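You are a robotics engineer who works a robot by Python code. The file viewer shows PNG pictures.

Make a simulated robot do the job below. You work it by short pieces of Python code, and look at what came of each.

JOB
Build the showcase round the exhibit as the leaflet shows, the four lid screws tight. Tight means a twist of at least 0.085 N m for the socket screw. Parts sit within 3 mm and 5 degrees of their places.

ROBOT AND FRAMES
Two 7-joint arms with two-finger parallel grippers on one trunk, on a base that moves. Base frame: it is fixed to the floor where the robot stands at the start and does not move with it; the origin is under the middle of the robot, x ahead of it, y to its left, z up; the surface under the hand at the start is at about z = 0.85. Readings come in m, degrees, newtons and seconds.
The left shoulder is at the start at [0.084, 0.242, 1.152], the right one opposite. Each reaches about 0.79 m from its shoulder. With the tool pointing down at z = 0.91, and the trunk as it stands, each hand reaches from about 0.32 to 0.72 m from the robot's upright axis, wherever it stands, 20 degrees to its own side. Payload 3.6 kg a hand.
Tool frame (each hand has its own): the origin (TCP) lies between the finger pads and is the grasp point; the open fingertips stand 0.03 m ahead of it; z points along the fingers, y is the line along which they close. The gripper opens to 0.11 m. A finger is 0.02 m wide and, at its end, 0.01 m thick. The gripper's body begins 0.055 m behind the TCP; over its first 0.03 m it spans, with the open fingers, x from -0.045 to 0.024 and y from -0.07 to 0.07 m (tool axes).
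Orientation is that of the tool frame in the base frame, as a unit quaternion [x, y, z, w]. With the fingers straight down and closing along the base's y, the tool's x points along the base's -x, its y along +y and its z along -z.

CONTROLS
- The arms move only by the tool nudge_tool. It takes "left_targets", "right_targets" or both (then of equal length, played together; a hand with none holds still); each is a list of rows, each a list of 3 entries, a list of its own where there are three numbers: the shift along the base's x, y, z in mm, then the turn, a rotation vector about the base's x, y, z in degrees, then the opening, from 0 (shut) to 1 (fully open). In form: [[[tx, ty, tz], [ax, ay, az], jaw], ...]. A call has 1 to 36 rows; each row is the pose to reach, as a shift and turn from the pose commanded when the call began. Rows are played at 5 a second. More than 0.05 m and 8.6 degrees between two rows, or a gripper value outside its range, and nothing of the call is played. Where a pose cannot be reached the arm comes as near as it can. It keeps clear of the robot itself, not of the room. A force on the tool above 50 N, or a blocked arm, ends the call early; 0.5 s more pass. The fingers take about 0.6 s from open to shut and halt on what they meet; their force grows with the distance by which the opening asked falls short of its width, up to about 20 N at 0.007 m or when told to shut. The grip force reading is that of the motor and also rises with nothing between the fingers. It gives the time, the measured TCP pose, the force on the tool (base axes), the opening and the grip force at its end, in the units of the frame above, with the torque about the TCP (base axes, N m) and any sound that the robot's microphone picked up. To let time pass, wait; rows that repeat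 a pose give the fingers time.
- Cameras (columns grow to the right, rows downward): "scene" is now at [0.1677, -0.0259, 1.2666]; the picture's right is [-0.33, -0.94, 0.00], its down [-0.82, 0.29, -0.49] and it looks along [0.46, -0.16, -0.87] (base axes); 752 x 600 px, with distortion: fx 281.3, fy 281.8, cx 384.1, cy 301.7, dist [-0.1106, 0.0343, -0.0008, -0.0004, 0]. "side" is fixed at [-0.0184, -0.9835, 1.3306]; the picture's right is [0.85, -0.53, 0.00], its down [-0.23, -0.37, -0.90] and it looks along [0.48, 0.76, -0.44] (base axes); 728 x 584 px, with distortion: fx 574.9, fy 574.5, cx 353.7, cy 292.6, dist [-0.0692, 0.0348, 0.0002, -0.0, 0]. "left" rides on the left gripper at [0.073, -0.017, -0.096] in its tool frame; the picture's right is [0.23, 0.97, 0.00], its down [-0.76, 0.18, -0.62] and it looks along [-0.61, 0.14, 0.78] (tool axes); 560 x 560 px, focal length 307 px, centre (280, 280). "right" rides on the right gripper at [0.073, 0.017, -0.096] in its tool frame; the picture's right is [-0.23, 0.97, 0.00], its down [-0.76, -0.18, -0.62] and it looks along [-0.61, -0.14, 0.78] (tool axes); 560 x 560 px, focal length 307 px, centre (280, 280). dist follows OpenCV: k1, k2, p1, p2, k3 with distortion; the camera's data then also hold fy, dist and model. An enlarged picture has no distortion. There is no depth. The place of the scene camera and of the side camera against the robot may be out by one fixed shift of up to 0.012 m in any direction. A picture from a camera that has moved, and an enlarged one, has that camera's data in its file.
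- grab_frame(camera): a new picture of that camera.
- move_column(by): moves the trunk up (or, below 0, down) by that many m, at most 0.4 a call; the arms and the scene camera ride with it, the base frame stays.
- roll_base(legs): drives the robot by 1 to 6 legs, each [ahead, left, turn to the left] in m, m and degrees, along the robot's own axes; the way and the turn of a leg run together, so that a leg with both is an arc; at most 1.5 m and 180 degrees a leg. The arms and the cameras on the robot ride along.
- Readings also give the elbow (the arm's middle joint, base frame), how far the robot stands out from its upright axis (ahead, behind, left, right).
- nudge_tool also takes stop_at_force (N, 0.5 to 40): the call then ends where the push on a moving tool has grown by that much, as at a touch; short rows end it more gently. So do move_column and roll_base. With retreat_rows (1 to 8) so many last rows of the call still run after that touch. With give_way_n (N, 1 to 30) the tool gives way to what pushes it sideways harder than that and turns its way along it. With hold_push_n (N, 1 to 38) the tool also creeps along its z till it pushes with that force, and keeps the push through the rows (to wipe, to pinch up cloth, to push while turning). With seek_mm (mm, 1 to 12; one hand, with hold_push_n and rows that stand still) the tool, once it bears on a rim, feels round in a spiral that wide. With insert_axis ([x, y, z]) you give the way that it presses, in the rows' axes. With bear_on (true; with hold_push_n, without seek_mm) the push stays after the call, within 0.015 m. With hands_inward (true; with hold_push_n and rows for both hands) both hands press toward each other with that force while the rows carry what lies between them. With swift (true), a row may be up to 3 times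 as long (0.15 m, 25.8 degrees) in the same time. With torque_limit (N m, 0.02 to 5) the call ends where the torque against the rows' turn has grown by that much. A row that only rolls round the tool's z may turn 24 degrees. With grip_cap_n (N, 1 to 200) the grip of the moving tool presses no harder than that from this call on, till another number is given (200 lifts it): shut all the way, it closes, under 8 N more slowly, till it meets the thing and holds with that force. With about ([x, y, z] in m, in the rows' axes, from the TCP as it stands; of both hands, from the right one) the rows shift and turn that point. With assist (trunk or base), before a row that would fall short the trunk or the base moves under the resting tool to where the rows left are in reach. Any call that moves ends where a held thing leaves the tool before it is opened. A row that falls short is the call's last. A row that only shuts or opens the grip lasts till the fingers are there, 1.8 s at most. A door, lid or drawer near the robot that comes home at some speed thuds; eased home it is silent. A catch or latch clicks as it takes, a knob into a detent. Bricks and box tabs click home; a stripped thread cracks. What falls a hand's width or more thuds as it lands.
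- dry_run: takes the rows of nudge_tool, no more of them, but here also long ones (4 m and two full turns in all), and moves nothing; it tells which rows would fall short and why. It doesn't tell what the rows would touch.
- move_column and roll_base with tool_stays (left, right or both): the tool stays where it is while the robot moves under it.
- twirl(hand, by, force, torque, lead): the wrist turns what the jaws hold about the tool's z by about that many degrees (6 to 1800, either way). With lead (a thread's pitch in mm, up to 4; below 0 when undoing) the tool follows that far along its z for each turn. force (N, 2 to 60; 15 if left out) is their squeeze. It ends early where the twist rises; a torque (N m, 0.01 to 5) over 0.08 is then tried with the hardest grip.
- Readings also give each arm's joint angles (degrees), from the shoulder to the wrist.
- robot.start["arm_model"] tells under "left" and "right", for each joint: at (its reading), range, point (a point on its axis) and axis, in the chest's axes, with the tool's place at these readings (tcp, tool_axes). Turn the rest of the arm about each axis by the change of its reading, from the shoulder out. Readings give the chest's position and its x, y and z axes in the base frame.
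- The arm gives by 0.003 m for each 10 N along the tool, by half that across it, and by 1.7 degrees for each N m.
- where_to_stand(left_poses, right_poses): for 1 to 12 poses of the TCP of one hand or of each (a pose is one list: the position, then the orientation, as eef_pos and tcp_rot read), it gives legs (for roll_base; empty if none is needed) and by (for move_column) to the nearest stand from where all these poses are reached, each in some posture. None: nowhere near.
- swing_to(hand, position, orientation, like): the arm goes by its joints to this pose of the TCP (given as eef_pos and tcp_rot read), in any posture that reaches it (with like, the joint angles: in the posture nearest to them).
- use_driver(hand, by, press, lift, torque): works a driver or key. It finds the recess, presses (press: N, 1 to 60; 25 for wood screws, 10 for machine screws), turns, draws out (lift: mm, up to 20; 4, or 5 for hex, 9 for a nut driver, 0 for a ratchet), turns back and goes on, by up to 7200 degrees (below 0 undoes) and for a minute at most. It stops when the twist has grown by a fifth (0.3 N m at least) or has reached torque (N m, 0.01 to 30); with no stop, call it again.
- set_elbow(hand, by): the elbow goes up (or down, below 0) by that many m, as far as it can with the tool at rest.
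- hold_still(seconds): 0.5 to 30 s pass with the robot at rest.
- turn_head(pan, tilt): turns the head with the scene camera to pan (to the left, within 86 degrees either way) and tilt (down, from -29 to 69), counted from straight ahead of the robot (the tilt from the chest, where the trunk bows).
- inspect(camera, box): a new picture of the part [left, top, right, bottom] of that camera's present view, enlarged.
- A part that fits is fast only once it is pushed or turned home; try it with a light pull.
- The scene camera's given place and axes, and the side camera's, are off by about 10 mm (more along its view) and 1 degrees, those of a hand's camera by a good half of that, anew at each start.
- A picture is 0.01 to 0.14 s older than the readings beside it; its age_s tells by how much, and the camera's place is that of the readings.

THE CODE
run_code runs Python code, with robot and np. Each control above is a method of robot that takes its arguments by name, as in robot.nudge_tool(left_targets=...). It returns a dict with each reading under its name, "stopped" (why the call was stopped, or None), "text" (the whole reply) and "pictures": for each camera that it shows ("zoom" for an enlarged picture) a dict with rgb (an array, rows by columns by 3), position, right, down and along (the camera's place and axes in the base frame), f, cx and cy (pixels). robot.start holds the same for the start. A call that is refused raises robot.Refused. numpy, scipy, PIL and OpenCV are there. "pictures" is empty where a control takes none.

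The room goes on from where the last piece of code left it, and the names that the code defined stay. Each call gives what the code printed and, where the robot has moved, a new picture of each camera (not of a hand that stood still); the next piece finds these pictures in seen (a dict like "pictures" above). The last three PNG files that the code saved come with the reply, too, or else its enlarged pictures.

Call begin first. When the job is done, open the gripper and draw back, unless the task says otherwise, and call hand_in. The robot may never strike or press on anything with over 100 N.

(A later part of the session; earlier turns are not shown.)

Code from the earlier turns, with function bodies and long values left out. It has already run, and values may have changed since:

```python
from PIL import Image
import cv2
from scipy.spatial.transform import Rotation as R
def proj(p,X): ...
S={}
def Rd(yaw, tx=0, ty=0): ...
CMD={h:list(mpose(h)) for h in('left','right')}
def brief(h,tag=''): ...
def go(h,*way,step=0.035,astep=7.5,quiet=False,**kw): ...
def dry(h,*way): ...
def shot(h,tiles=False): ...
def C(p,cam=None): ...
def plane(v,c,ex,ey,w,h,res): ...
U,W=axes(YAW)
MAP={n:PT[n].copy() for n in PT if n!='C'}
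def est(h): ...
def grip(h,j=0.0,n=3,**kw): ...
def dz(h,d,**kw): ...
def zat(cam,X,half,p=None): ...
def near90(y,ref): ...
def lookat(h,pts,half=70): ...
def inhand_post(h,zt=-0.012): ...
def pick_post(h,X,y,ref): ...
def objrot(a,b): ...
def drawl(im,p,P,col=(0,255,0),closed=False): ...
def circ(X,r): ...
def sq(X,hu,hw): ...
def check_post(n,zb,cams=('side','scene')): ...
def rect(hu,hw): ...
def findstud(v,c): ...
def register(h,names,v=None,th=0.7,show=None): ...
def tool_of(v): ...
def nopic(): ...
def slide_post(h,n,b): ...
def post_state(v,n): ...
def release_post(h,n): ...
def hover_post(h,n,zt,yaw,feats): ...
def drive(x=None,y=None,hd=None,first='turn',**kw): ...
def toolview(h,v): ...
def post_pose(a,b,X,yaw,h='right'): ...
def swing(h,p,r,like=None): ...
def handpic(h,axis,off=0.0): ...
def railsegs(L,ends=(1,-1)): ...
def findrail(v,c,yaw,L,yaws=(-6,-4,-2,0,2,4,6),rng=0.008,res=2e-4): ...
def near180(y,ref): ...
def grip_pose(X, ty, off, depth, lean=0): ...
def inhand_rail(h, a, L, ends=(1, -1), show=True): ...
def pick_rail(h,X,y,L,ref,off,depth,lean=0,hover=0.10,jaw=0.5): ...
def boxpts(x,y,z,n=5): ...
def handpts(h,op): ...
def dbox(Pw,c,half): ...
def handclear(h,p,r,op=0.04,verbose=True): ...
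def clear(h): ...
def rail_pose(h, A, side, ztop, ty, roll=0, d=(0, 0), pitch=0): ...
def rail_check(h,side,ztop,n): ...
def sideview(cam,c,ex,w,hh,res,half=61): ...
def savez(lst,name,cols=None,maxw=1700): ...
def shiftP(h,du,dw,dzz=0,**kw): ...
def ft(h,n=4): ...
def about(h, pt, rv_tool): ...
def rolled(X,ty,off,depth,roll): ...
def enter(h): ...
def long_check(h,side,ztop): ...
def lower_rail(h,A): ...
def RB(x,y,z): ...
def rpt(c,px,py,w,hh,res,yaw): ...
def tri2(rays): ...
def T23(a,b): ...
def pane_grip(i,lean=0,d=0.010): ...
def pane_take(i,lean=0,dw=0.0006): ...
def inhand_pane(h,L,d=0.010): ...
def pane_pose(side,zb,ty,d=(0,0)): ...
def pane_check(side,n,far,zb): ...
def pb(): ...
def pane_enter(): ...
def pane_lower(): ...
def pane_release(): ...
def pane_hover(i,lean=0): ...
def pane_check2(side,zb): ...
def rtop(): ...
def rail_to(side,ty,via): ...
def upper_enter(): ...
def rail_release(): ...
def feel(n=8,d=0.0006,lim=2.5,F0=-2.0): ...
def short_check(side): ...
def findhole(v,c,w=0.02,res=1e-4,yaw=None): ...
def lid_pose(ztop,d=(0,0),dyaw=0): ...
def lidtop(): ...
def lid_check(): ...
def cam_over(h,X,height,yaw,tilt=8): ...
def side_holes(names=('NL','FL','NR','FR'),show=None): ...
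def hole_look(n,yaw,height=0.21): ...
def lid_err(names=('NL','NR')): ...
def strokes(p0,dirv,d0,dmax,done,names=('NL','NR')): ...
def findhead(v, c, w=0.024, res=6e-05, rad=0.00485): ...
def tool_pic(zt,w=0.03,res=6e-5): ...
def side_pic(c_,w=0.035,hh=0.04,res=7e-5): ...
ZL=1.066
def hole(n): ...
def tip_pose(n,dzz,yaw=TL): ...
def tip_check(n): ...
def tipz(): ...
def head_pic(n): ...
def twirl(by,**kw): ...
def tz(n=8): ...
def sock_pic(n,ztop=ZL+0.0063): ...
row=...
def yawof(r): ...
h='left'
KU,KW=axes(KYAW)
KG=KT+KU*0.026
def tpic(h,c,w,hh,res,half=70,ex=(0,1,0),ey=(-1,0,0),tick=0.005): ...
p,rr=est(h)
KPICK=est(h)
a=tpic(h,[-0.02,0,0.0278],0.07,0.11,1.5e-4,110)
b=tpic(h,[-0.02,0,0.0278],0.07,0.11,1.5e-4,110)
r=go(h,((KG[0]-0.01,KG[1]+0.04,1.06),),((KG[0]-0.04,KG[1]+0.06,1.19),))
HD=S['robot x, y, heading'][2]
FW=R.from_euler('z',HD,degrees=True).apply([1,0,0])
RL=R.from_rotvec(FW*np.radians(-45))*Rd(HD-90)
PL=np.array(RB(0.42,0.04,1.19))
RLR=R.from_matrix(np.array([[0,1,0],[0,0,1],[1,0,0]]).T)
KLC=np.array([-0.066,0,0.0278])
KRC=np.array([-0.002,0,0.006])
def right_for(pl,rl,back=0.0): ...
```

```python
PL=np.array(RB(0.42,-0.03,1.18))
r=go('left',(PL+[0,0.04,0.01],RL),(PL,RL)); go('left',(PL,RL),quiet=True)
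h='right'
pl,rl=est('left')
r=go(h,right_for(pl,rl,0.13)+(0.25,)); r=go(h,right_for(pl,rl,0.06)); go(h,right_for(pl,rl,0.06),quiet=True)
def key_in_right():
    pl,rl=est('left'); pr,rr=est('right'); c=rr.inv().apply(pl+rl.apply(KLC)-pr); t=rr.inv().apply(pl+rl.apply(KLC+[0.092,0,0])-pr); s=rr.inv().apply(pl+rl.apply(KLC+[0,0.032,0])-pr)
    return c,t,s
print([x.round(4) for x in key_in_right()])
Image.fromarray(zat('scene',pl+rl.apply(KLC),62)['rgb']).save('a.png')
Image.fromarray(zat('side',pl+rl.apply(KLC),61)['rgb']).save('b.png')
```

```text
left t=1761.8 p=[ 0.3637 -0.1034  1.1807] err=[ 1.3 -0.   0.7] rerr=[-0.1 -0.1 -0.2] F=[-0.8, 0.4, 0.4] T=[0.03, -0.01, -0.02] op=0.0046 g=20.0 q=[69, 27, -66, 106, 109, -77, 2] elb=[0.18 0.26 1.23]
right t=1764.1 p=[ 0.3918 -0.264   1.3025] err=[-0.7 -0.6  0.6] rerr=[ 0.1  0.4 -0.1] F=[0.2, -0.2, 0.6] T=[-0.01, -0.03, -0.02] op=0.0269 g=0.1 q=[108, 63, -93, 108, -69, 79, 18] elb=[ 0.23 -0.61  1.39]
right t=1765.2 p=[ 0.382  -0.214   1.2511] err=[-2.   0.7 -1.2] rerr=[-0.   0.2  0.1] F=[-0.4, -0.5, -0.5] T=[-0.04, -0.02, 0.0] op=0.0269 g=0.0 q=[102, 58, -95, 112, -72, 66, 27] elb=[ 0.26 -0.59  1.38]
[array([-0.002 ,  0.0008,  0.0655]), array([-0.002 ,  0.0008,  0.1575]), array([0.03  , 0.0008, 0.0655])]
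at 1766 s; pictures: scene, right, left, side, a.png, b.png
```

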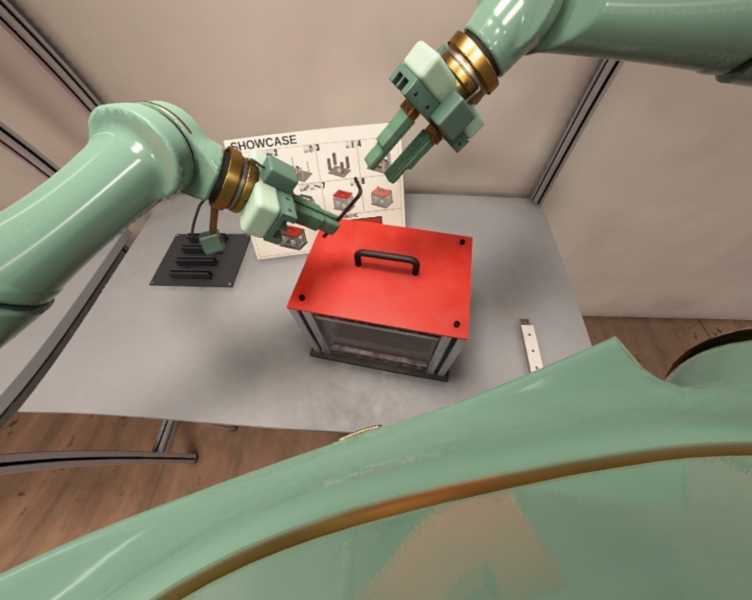

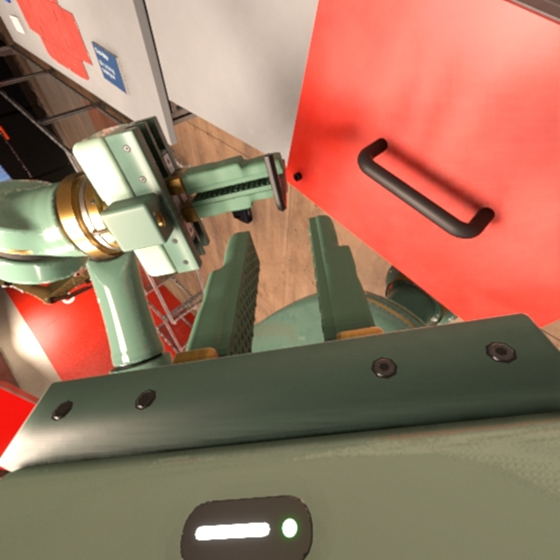

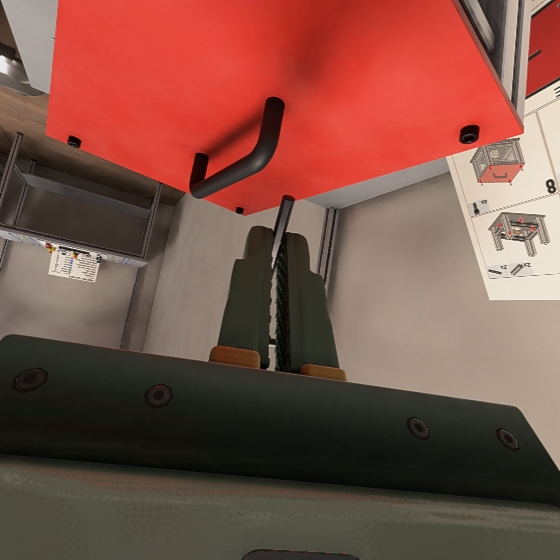

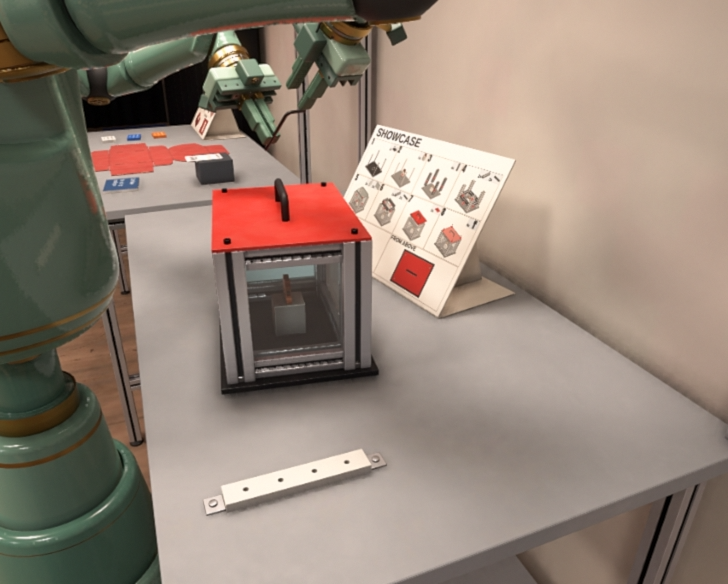

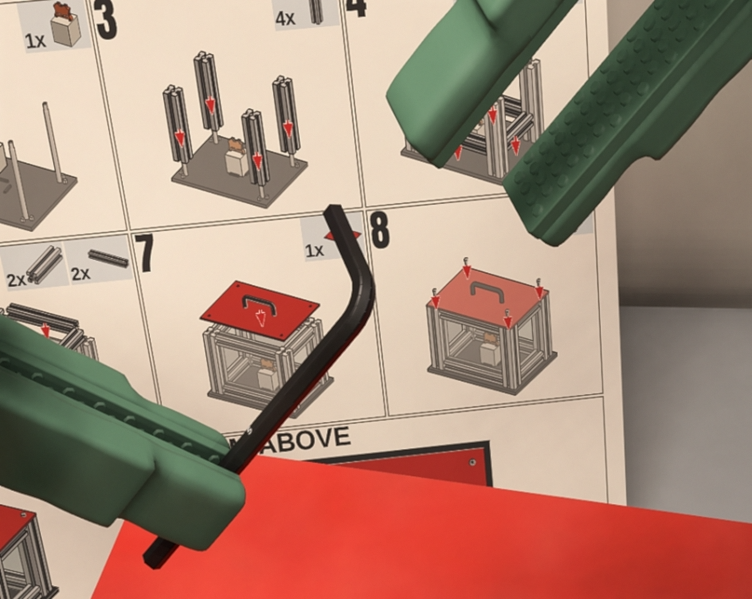

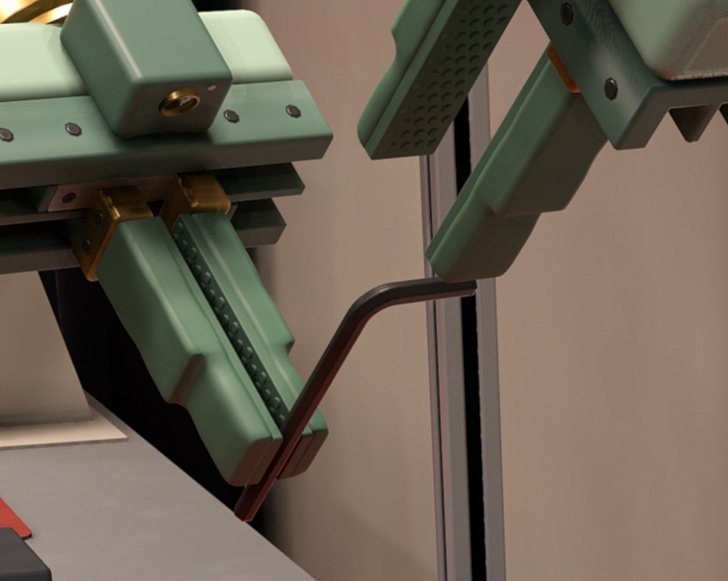

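```python
def overlay(z,pts,cam=None):
    im=z['rgb'].copy(); im=(255*(im/255.)**0.7).astype(np.uint8)
    for P in pts:
        uv=proj(C(z,cam),np.array(P))
        for a,b in zip(uv[:-1],uv[1:]): cv2.line(im,tuple(int(round(x)) for x in a),tuple(int(round(x)) for x in b),(0,255,255),1)
    return im
def key_pics():
    c,t,s=key_in_right(); v=shot('right'); tv=toolview('right',v); z=zat('right',(c+s)/2+[0,0,0.02],62,tv)
    a=overlay(z,[[s,c,t]],'right')
    return a
pl,rl=est('left')
r=go(h,right_for(pl,rl,0.03),stop_at_force=3); 
print([x.round(4) for x in key_in_right()])
Image.fromarray(key_pics()).save('a.png')
dry(h,right_for(pl,rl,0.0))
```

```text
right t=1767.2 p=[ 0.3794 -0.1943  1.2303] err=[-1.  -0.5 -0.7] rerr=[-0.   0.2  0.1] F=[0.4, -0.4, 0.5] T=[-0.01, -0.02, 0.03] op=0.0269 g=0.1 q=[100, 55, -96, 112, -74, 62, 31] elb=[ 0.27 -0.58  1.37]
[array([-0.0012, -0.0009,  0.036 ]), array([-0.0009, -0.0009,  0.128 ]), array([ 0.0308, -0.0009,  0.0359])]
every row is in reach
at 1767 s; pictures: scene, right, side, a.png
```

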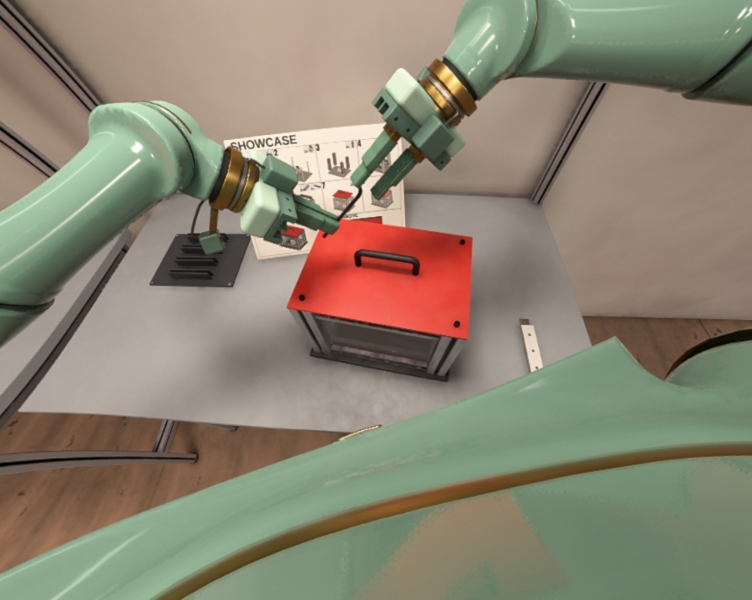

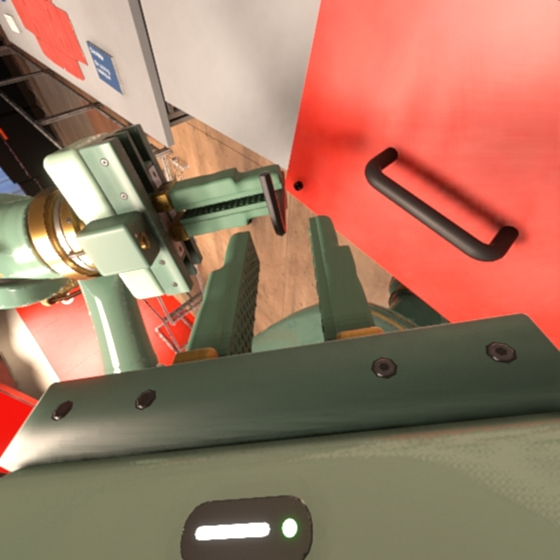

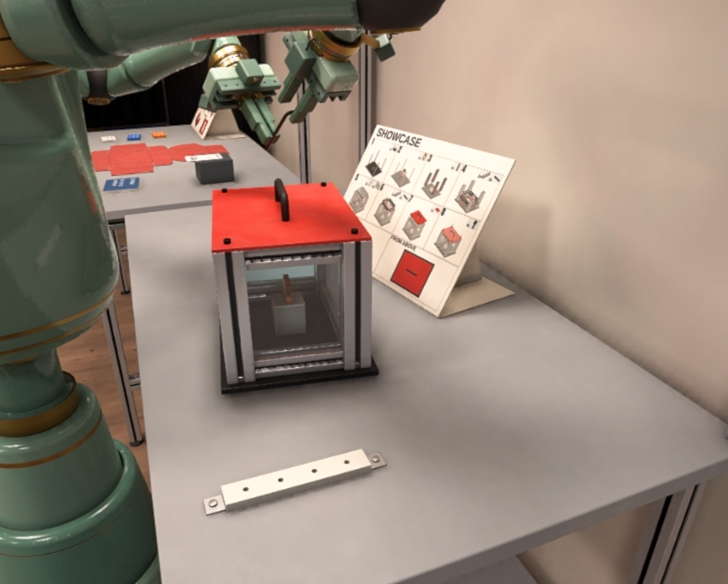

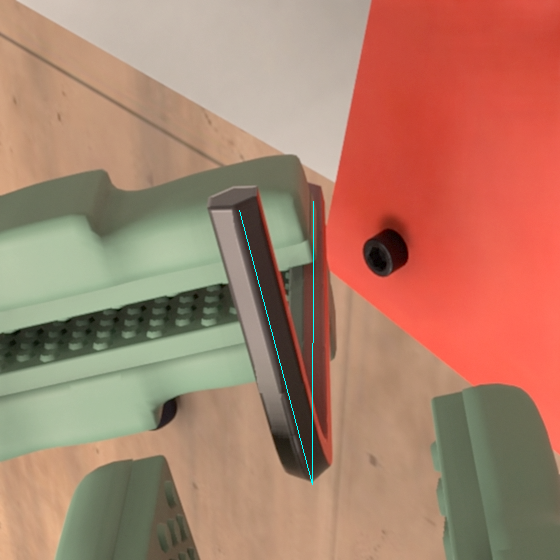

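```python
r=go(h,right_for(pl,rl,0.0)+(0.2,),stop_at_force=3)
print([x.round(4) for x in key_in_right()])
a=key_pics()
Image.fromarray(row([a,zat('scene',pl+rl.apply(KLC),62)['rgb']])).save('a.png')
```

```text
right t=1768.8 p=[ 0.3762 -0.1731  1.2082] err=[-0.6 -0.1 -1.5] rerr=[-0.   0.2  0.1] F=[0.7, 0.4, 0.8] T=[0.0, 0.01, -0.03] op=0.022 g=0.0 q=[97, 52, -96, 112, -76, 57, 34] elb=[ 0.28 -0.56  1.36]
[array([-0.0018, -0.0008,  0.0052]), array([-0.0015, -0.0008,  0.0972]), array([ 0.0302, -0.0009,  0.0051])]
at 1769 s; pictures: scene, right, side, a.png
```

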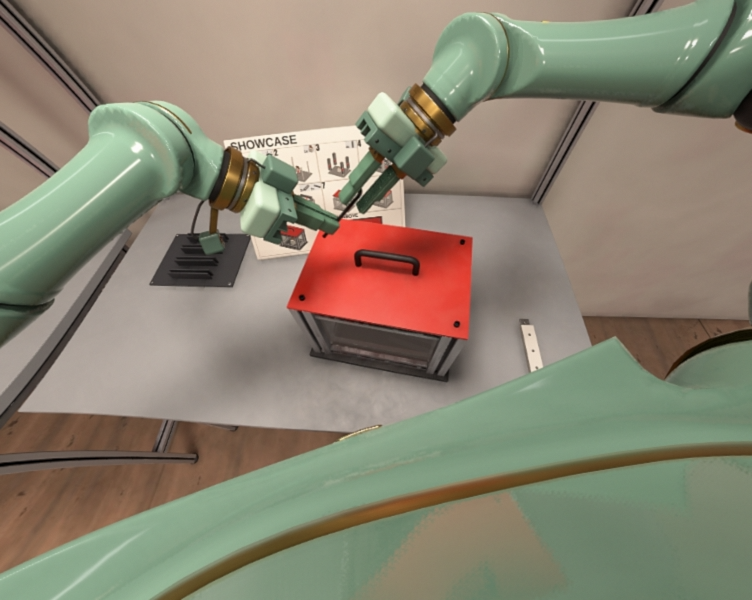

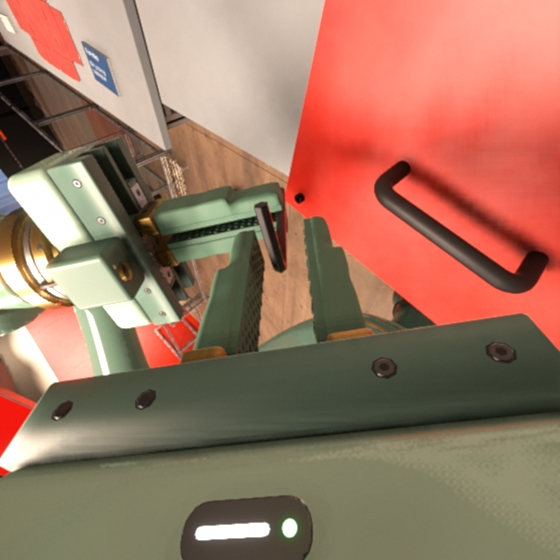

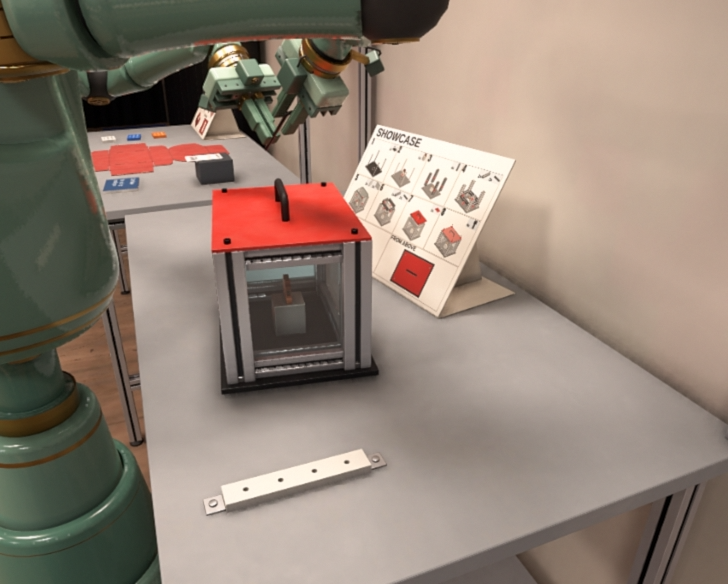

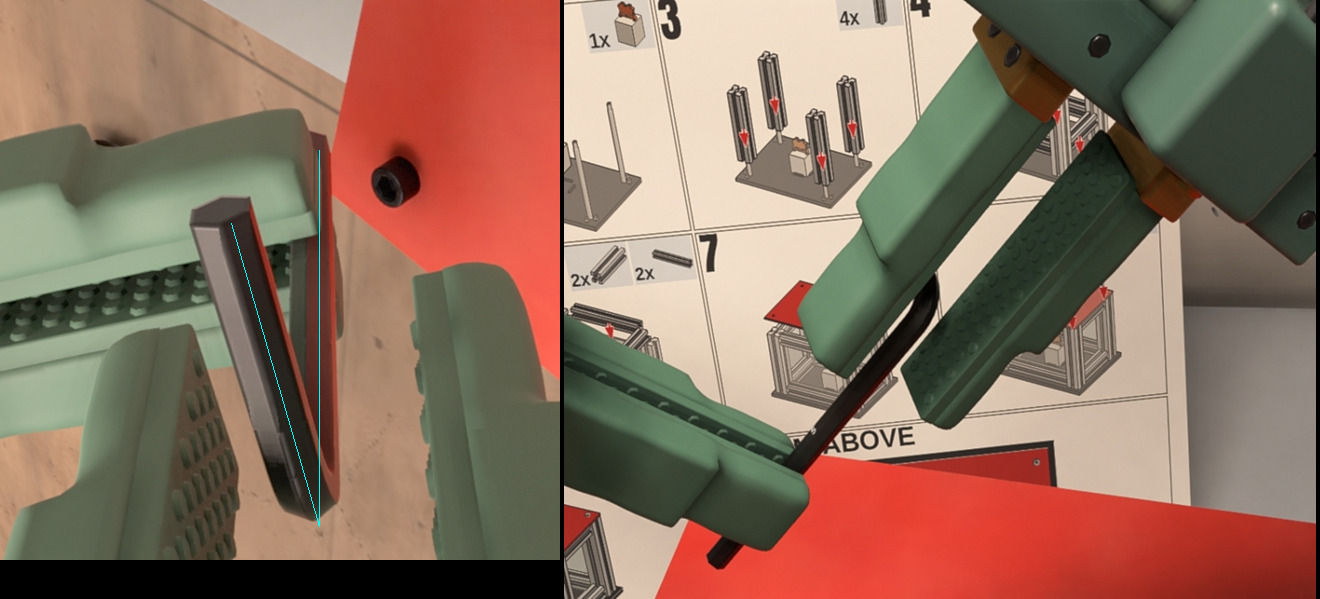

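```python
go(h,(CMD[h][0]+CMD[h][1].apply([0,-0.0005,0]),),gain=0,quiet=True)
grip(h,0.0,4); brief('left')
print([x.round(4) for x in key_in_right()])
a=key_pics()
Image.fromarray(row([a,zat('scene',pl+rl.apply(KLC),62)['rgb']])).save('a.png')
```

```text
right t=1770.3 p=[ 0.3767 -0.1728  1.2102] err=[ 0.  -0.2  0.5] rerr=[ 0.2  0.1 -0. ] F=[1.4, -0.2, 0.6] T=[0.13, 0.01, -0.03] op=0.0048 g=19.9 q=[97, 52, -96, 112, -76, 57, 34] elb=[ 0.28 -0.56  1.36]
left t=1770.3 p=[ 0.3634 -0.1026  1.1793] err=[ 1.   0.9 -0.3] rerr=[ 0.2  0.  -0.2] F=[-0.4, 0.6, 0.2] T=[-0.07, 0.03, -0.01] op=0.0046 g=20.0 q=[68, 27, -66, 106, 108, -76, 2] elb=[0.18 0.26 1.24]
[array([-0.0018, -0.0005,  0.0064]), array([-0.0016, -0.0005,  0.0984]), array([ 0.0302, -0.0006,  0.0063])]
at 1770 s; pictures: scene, right, side, a.png
```

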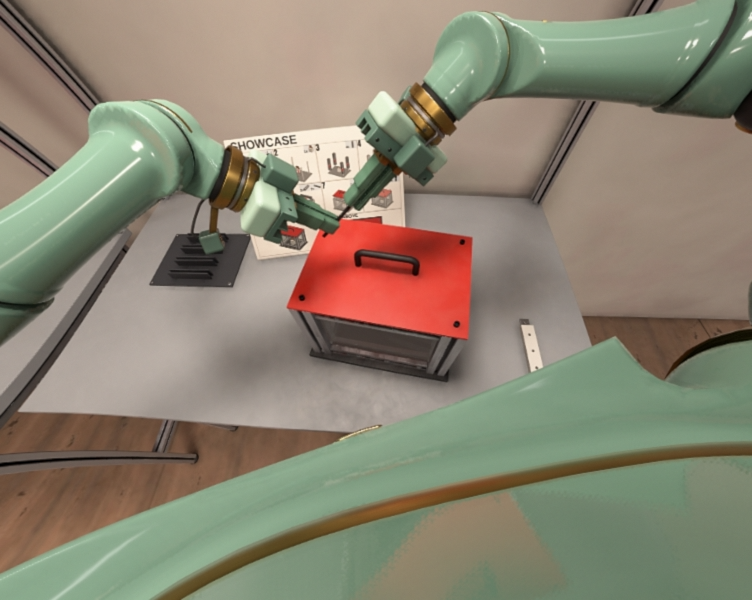

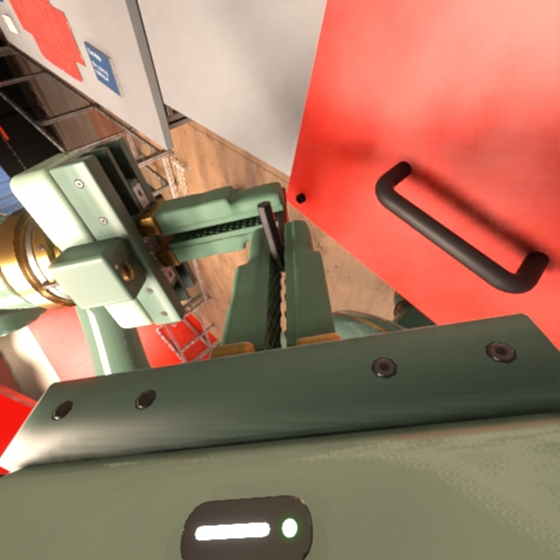

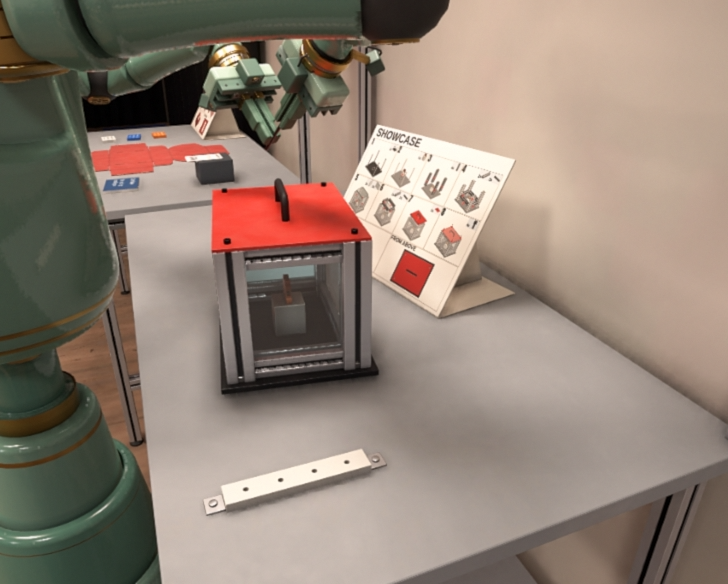

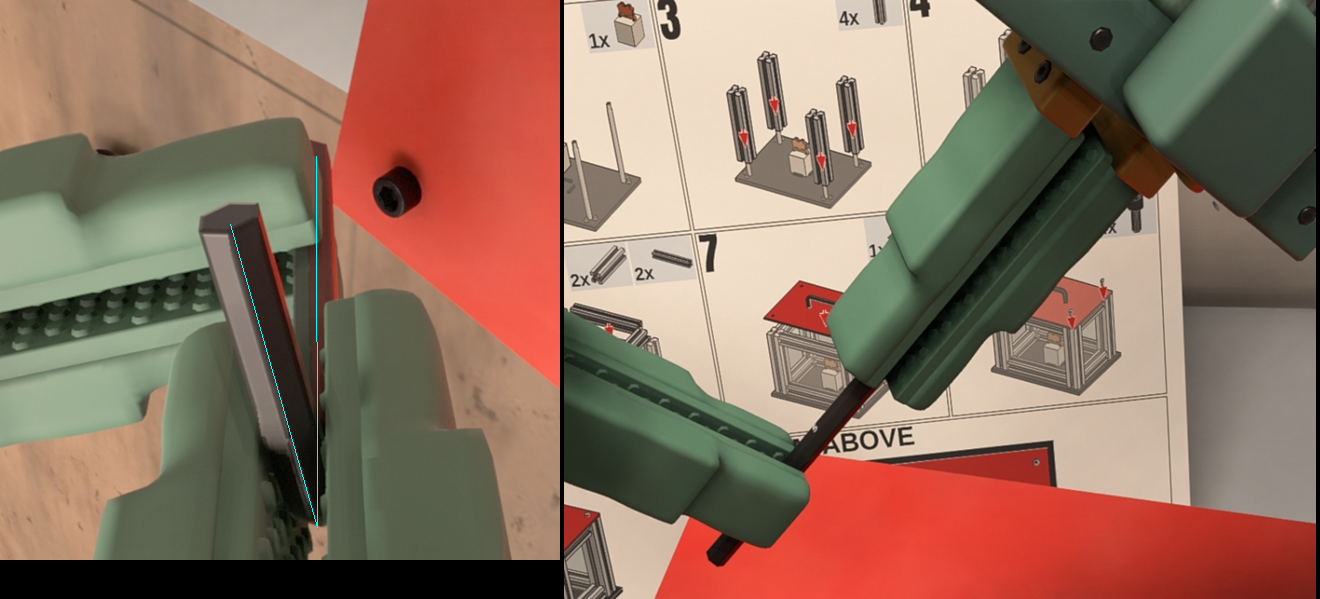

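```python
HO=dict(left=est('left'),right=est('right'),base=list(S['robot x, y, heading']))
grip('left',0.2,3)
pl,rl=CMD['left']
r=go('left',(pl+rl.apply([0,0,-0.03]),),stop_at_force=4,step=0.01)
r=go('left',(pl+rl.apply([0,0,-0.10]),),(np.array(RB(0.38,0.28,1.26)),Rd(HD-38)))
brief('right')
h='right'
pr=CMD[h][0]
r=go(h,((pr[0]+0.02,pr[1]+0.02,1.25),Rd(HD-180)))
a=tpic(h,[0,0,0.098],0.02,0.02,4e-5,47,tick=0.002)
p,rr=est(h); c=p+rr.apply([0,0,0.06])
b=side_pic(c,0.06,0.1,2e-4)
Image.fromarray(row([a,b])).save('a.png')
```

```text
left t=1771.3 p=[ 0.3629 -0.1023  1.1788] err=[ 0.5  1.2 -0.8] rerr=[ 0.3  0.  -0. ] F=[1.1, 0.1, -0.1] T=[-0.02, 0.05, -0.01] op=0.0217 g=0.0 q=[68, 27, -66, 106, 108, -76, 2] elb=[0.18 0.26 1.24]
left t=1773.1 p=[ 0.3595 -0.0828  1.201 ] err=[ 0.8 -0.2  0.2] rerr=[ 0.3  0.  -0. ] F=[-0.7, -0.1, -0.4] T=[-0.01, 0.01, 0.02] op=0.0217 g=0.0 q=[70, 30, -64, 108, 112, -78, 2] elb=[0.18 0.28 1.25]
left t=1776.3 p=[0.2688 0.1943 1.2596] err=[ 0.7 -0.4 -0.4] rerr=[-0.   0.  -0.1] F=[1.1, -1.0, 0.2] T=[0.0, -0.01, 0.07] op=0.0217 g=0.1 q=[108, 62, -89, 118, 147, -124, 62] elb=[0.05 0.38 1.39]
right t=1776.3 p=[ 0.3767 -0.172   1.2089] err=[ 0.   0.6 -0.8] rerr=[-0.1  0.   0.1] F=[-0.2, -0.5, 0.1] T=[-0.01, 0.0, 0.0] op=0.0048 g=19.9 q=[97, 52, -96, 112, -76, 57, 34] elb=[ 0.28 -0.57  1.36]
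right t=1778.1 p=[ 0.3959 -0.1525  1.2501] err=[-0.8  0.1  0.1] rerr=[ 0.   0.  -0.1] F=[0.1, 0.3, -0.4] T=[0.04, -0.02, -0.04] op=0.0048 g=20.1 q=[122, 22, -112, 96, -91, 93, 38] elb=[ 0.3  -0.42  1.49]
at 1778 s; pictures: scene, right, left, side, a.png
```

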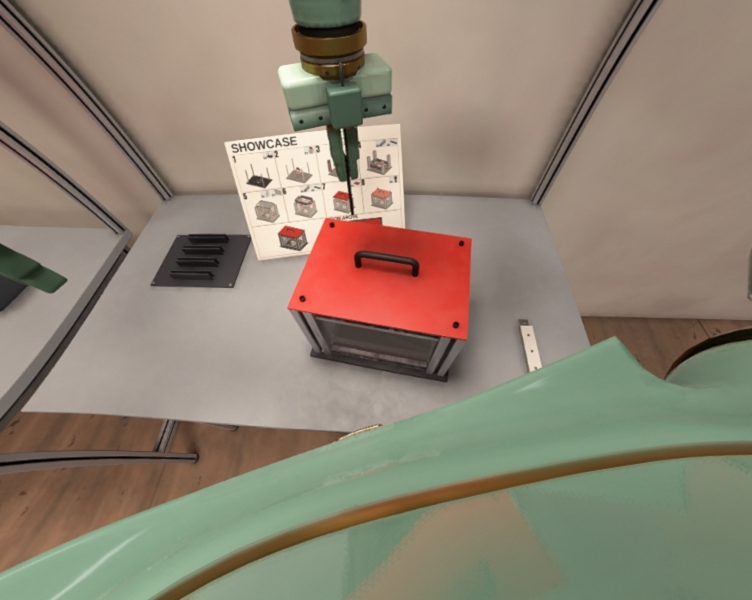

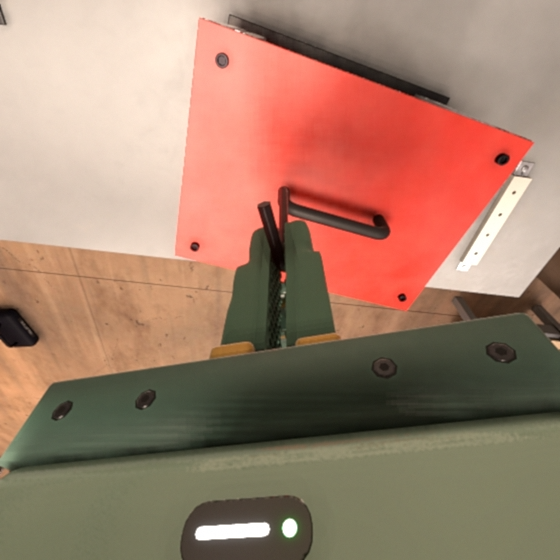

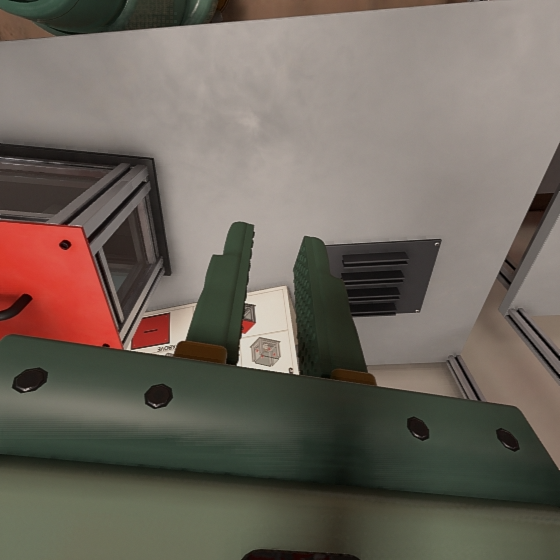

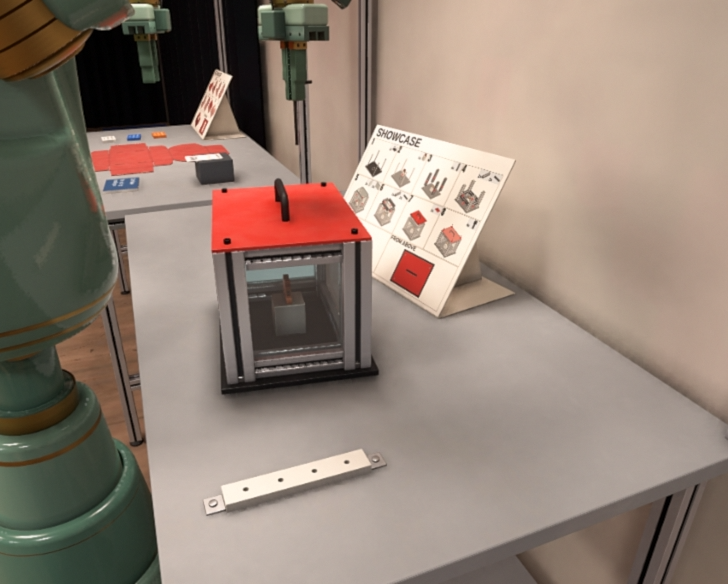

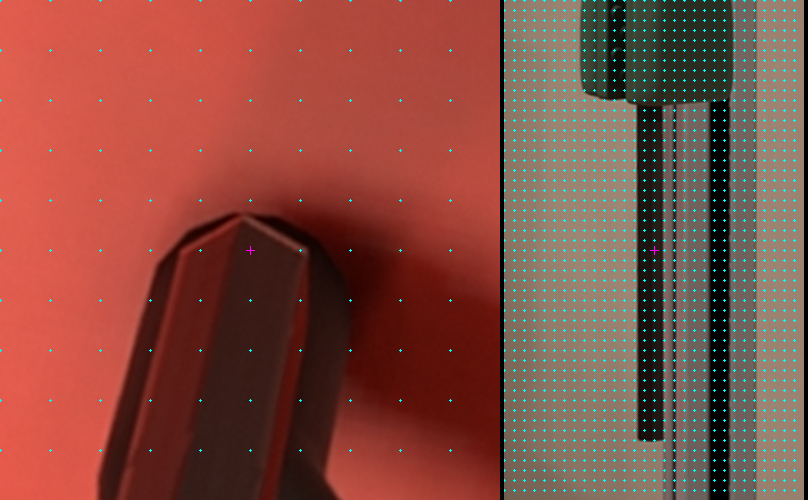

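```python
KP=np.array([-0.0015,-0.00025,0.098]); ZT=ZL+0.0063
def headtop(n): X=MAP[n].copy(); X[2]=ZT; return X
def key_pose(n,dzz,yaw): return headtop(n)+[0,0,dzz]-Rd(yaw).apply(KP),Rd(yaw)
def keyz(): p,r=est(h); return round(((p+r.apply(KP))[2]-ZT)*1000,1)
def bright(im,top_=110): return (255*(np.clip(im.astype(float),0,top_)/top_)**0.7).astype(np.uint8)
def sock_tool(res=3e-5,w=0.016):
    # view of the head's top plane in the tool frame, centred on the point under the key's tip, with the key's hexagon drawn
    zt=KP[2]+keyz()/1000; c=np.array([KP[0],KP[1],zt]); v=shot(h); t=toolview(h,v); t['tiles']=[zat(h,c,47,t)]
    im=bright(plane(t,c,[0,1,0],[-1,0,0],w,w,res)[0]); N=im.shape[0]
    P=np.array([[N/2+np.sin(a)*0.00289/res,N/2-np.cos(a)*0.00289/res] for a in np.radians(np.arange(0,360,60))])
    im=np.ascontiguousarray(im); cv2.polylines(im,[P.round().astype(np.int32)],True,(0,255,0),1); cv2.circle(im,(N//2,N//2),int(0.00485/res),(0,255,255),1)
    return im
def key_side(n): return bright(sideview('side',headtop(n)+[0,0,0.004],U,0.024,0.03,6e-5,61),200)
n='FL'; yaw=-124.7
r=go(h,key_pose(n,0.07,yaw),key_pose(n,0.035,yaw)); r=go(h,key_pose(n,0.022,yaw),step=0.007,stop_at_force=3)
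Image.fromarray(row([sock_tool(),key_side(n)])).save('a.png'); print(keyz())
```

```text
right t=1780.2 p=[ 0.4655 -0.1085  1.2047] err=[-0.6  0.7 -0.6] rerr=[0.  0.2 0.4] F=[-0.1, 0.0, 0.5] T=[0.01, 0.0, 0.02] op=0.0048 g=20.2 q=[112, 10, -115, 72, -92, 93, -18] elb=[ 0.32 -0.35  1.45]
right t=1781.1 p=[ 0.4665 -0.1079  1.1922] err=[ 0.4  1.3 -0.1] rerr=[0.1 0.2 0.2] F=[0.1, 0.5, -0.8] T=[0.0, -0.01, 0.01] op=0.0048 g=20.8 q=[111, 10, -115, 72, -92, 91, -18] elb=[ 0.32 -0.35  1.44]
21.7
at 1781 s; pictures: scene, right, side, a.png
```

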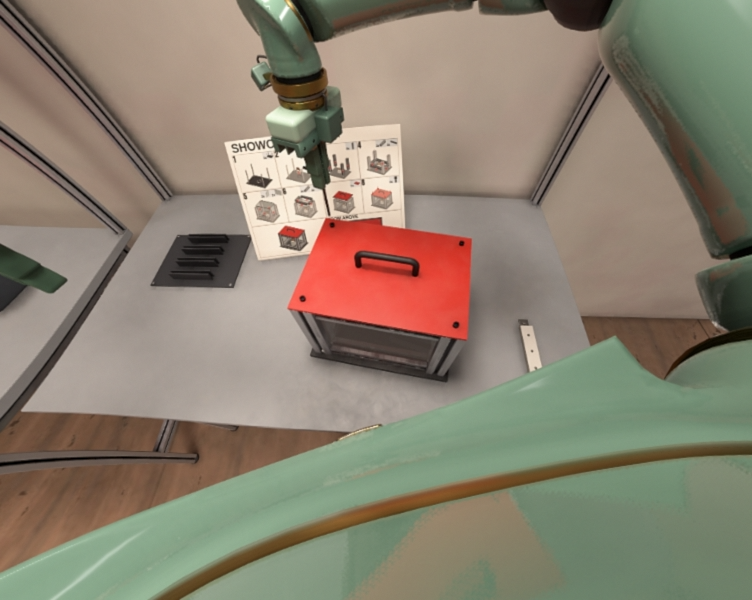

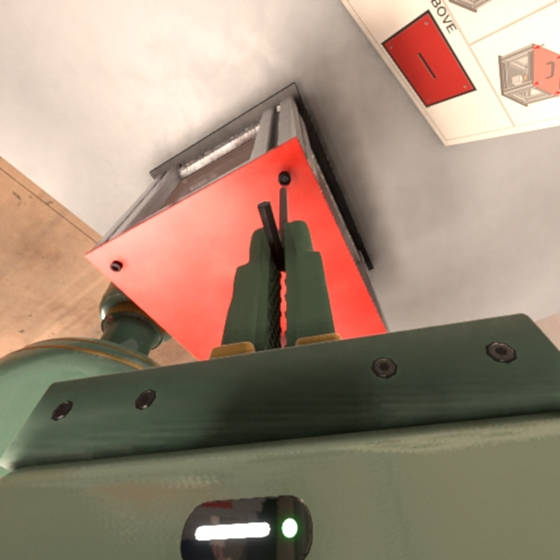

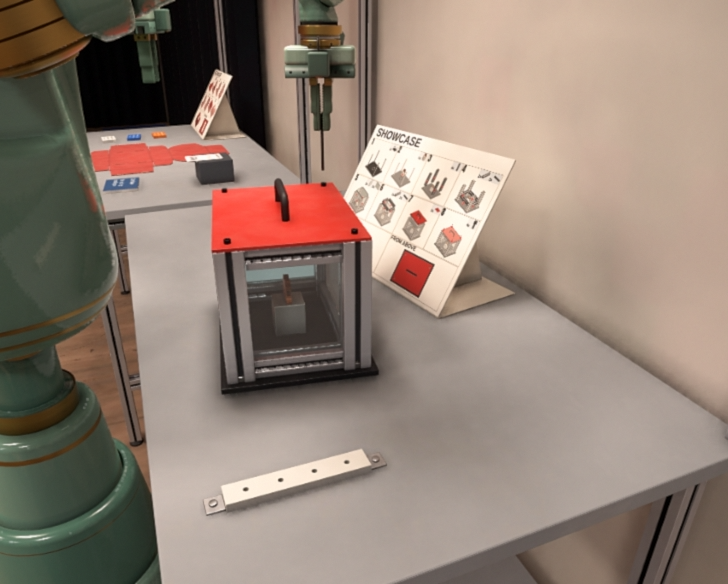

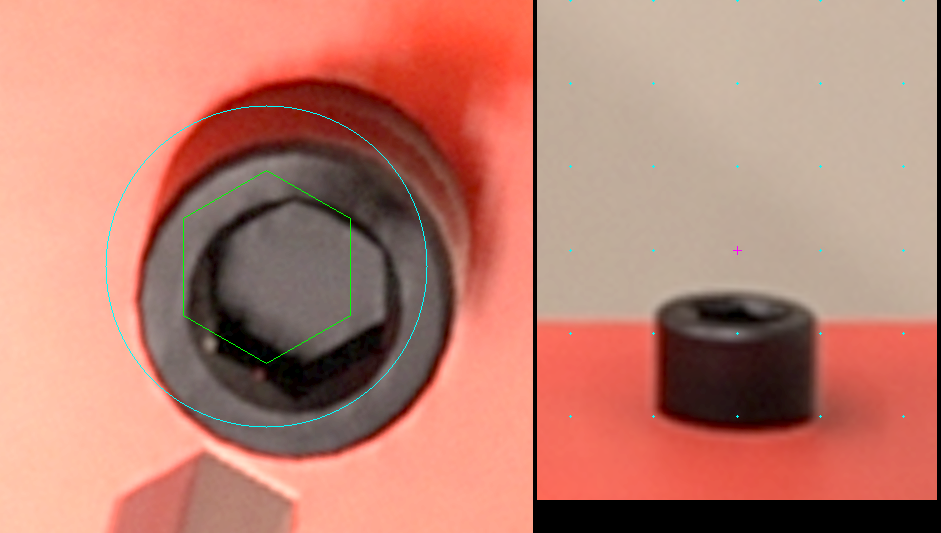

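```python
def tshift(dx,dy,dzz,**kw):
    d=CMD[h][1].apply([dx/1000,dy/1000,0]); d[2]=dzz/1000; return go(h,(CMD[h][0]+d,),gain=0,**kw)
r=tshift(-1.0,0.9,-18.5,step=0.006,stop_at_force=3)
Image.fromarray(row([sock_tool(),key_side(n)])).save('a.png'); print(keyz())
```

```text
right t=1782.3 p=[ 0.4675 -0.1095  1.1723] err=[ 1.   0.7 -1.4] rerr=[0.1 0.1 0.2] F=[0.3, 0.2, -0.6] T=[-0.03, 0.01, -0.01] op=0.0048 g=20.3 q=[109, 10, -115, 72, -93, 89, -16] elb=[ 0.33 -0.36  1.43]
2.4
at 1782 s; pictures: scene, right, side, a.png
```

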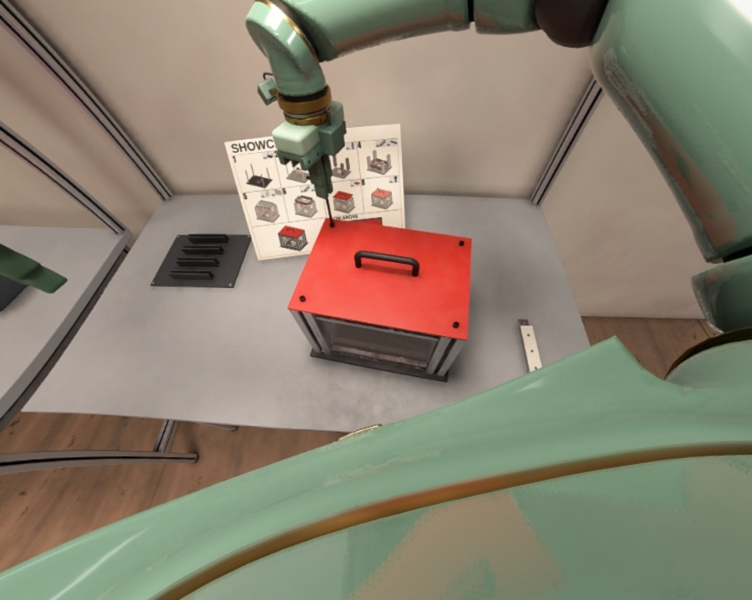

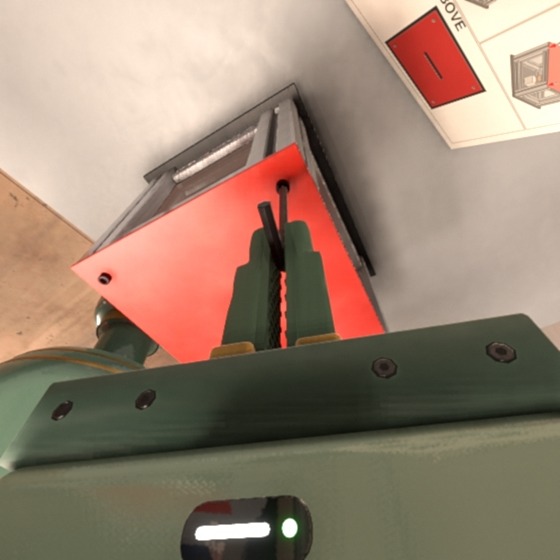

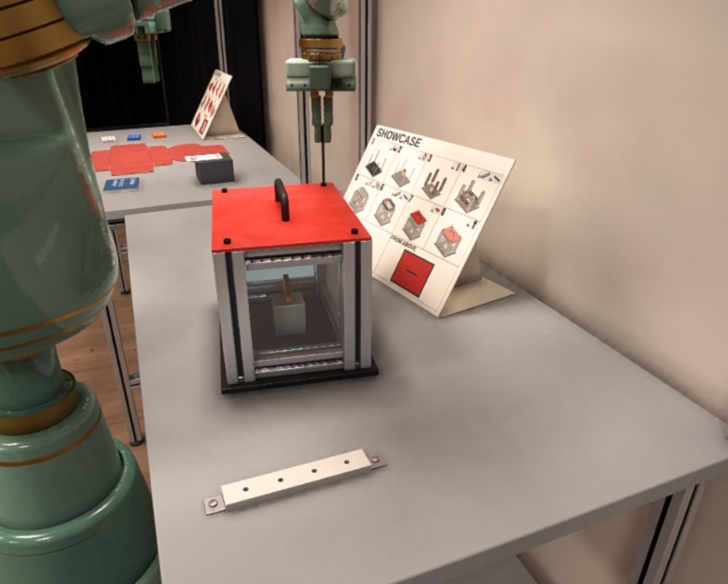

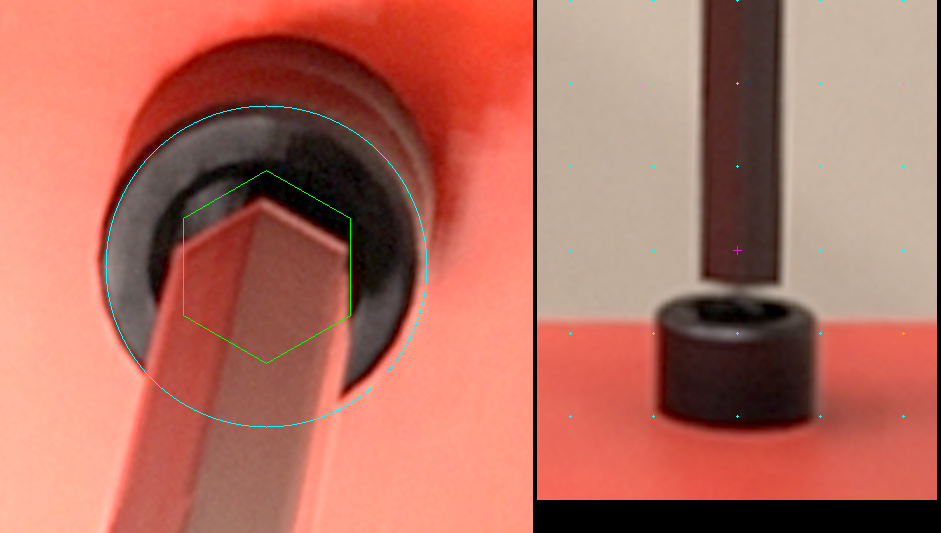

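```python
r=tshift(0,-0.2,-7.5,step=0.0015,stop_at_force=5)
print(keyz(),ft(h,4))
Image.fromarray(row([sock_tool(),key_side(n)])).save('a.png')
```

```text
right t=1783.7 p=[ 0.4673 -0.1092  1.1669] err=[1.  0.9 0.7] rerr=[0.1 0.1 0.2] F=[0.0, 2.0, 1.5] T=[0.09, 0.09, 0.0] op=0.0048 g=20.0 q=[108, 10, -116, 72, -93, 88, -16] elb=[ 0.33 -0.36  1.42]
-3.2 (array([-0.7657,  0.9155,  1.44  ]), array([ 0.1106,  0.0768, -0.    ]))
at 1786 s; pictures: scene, right, side, a.png
```

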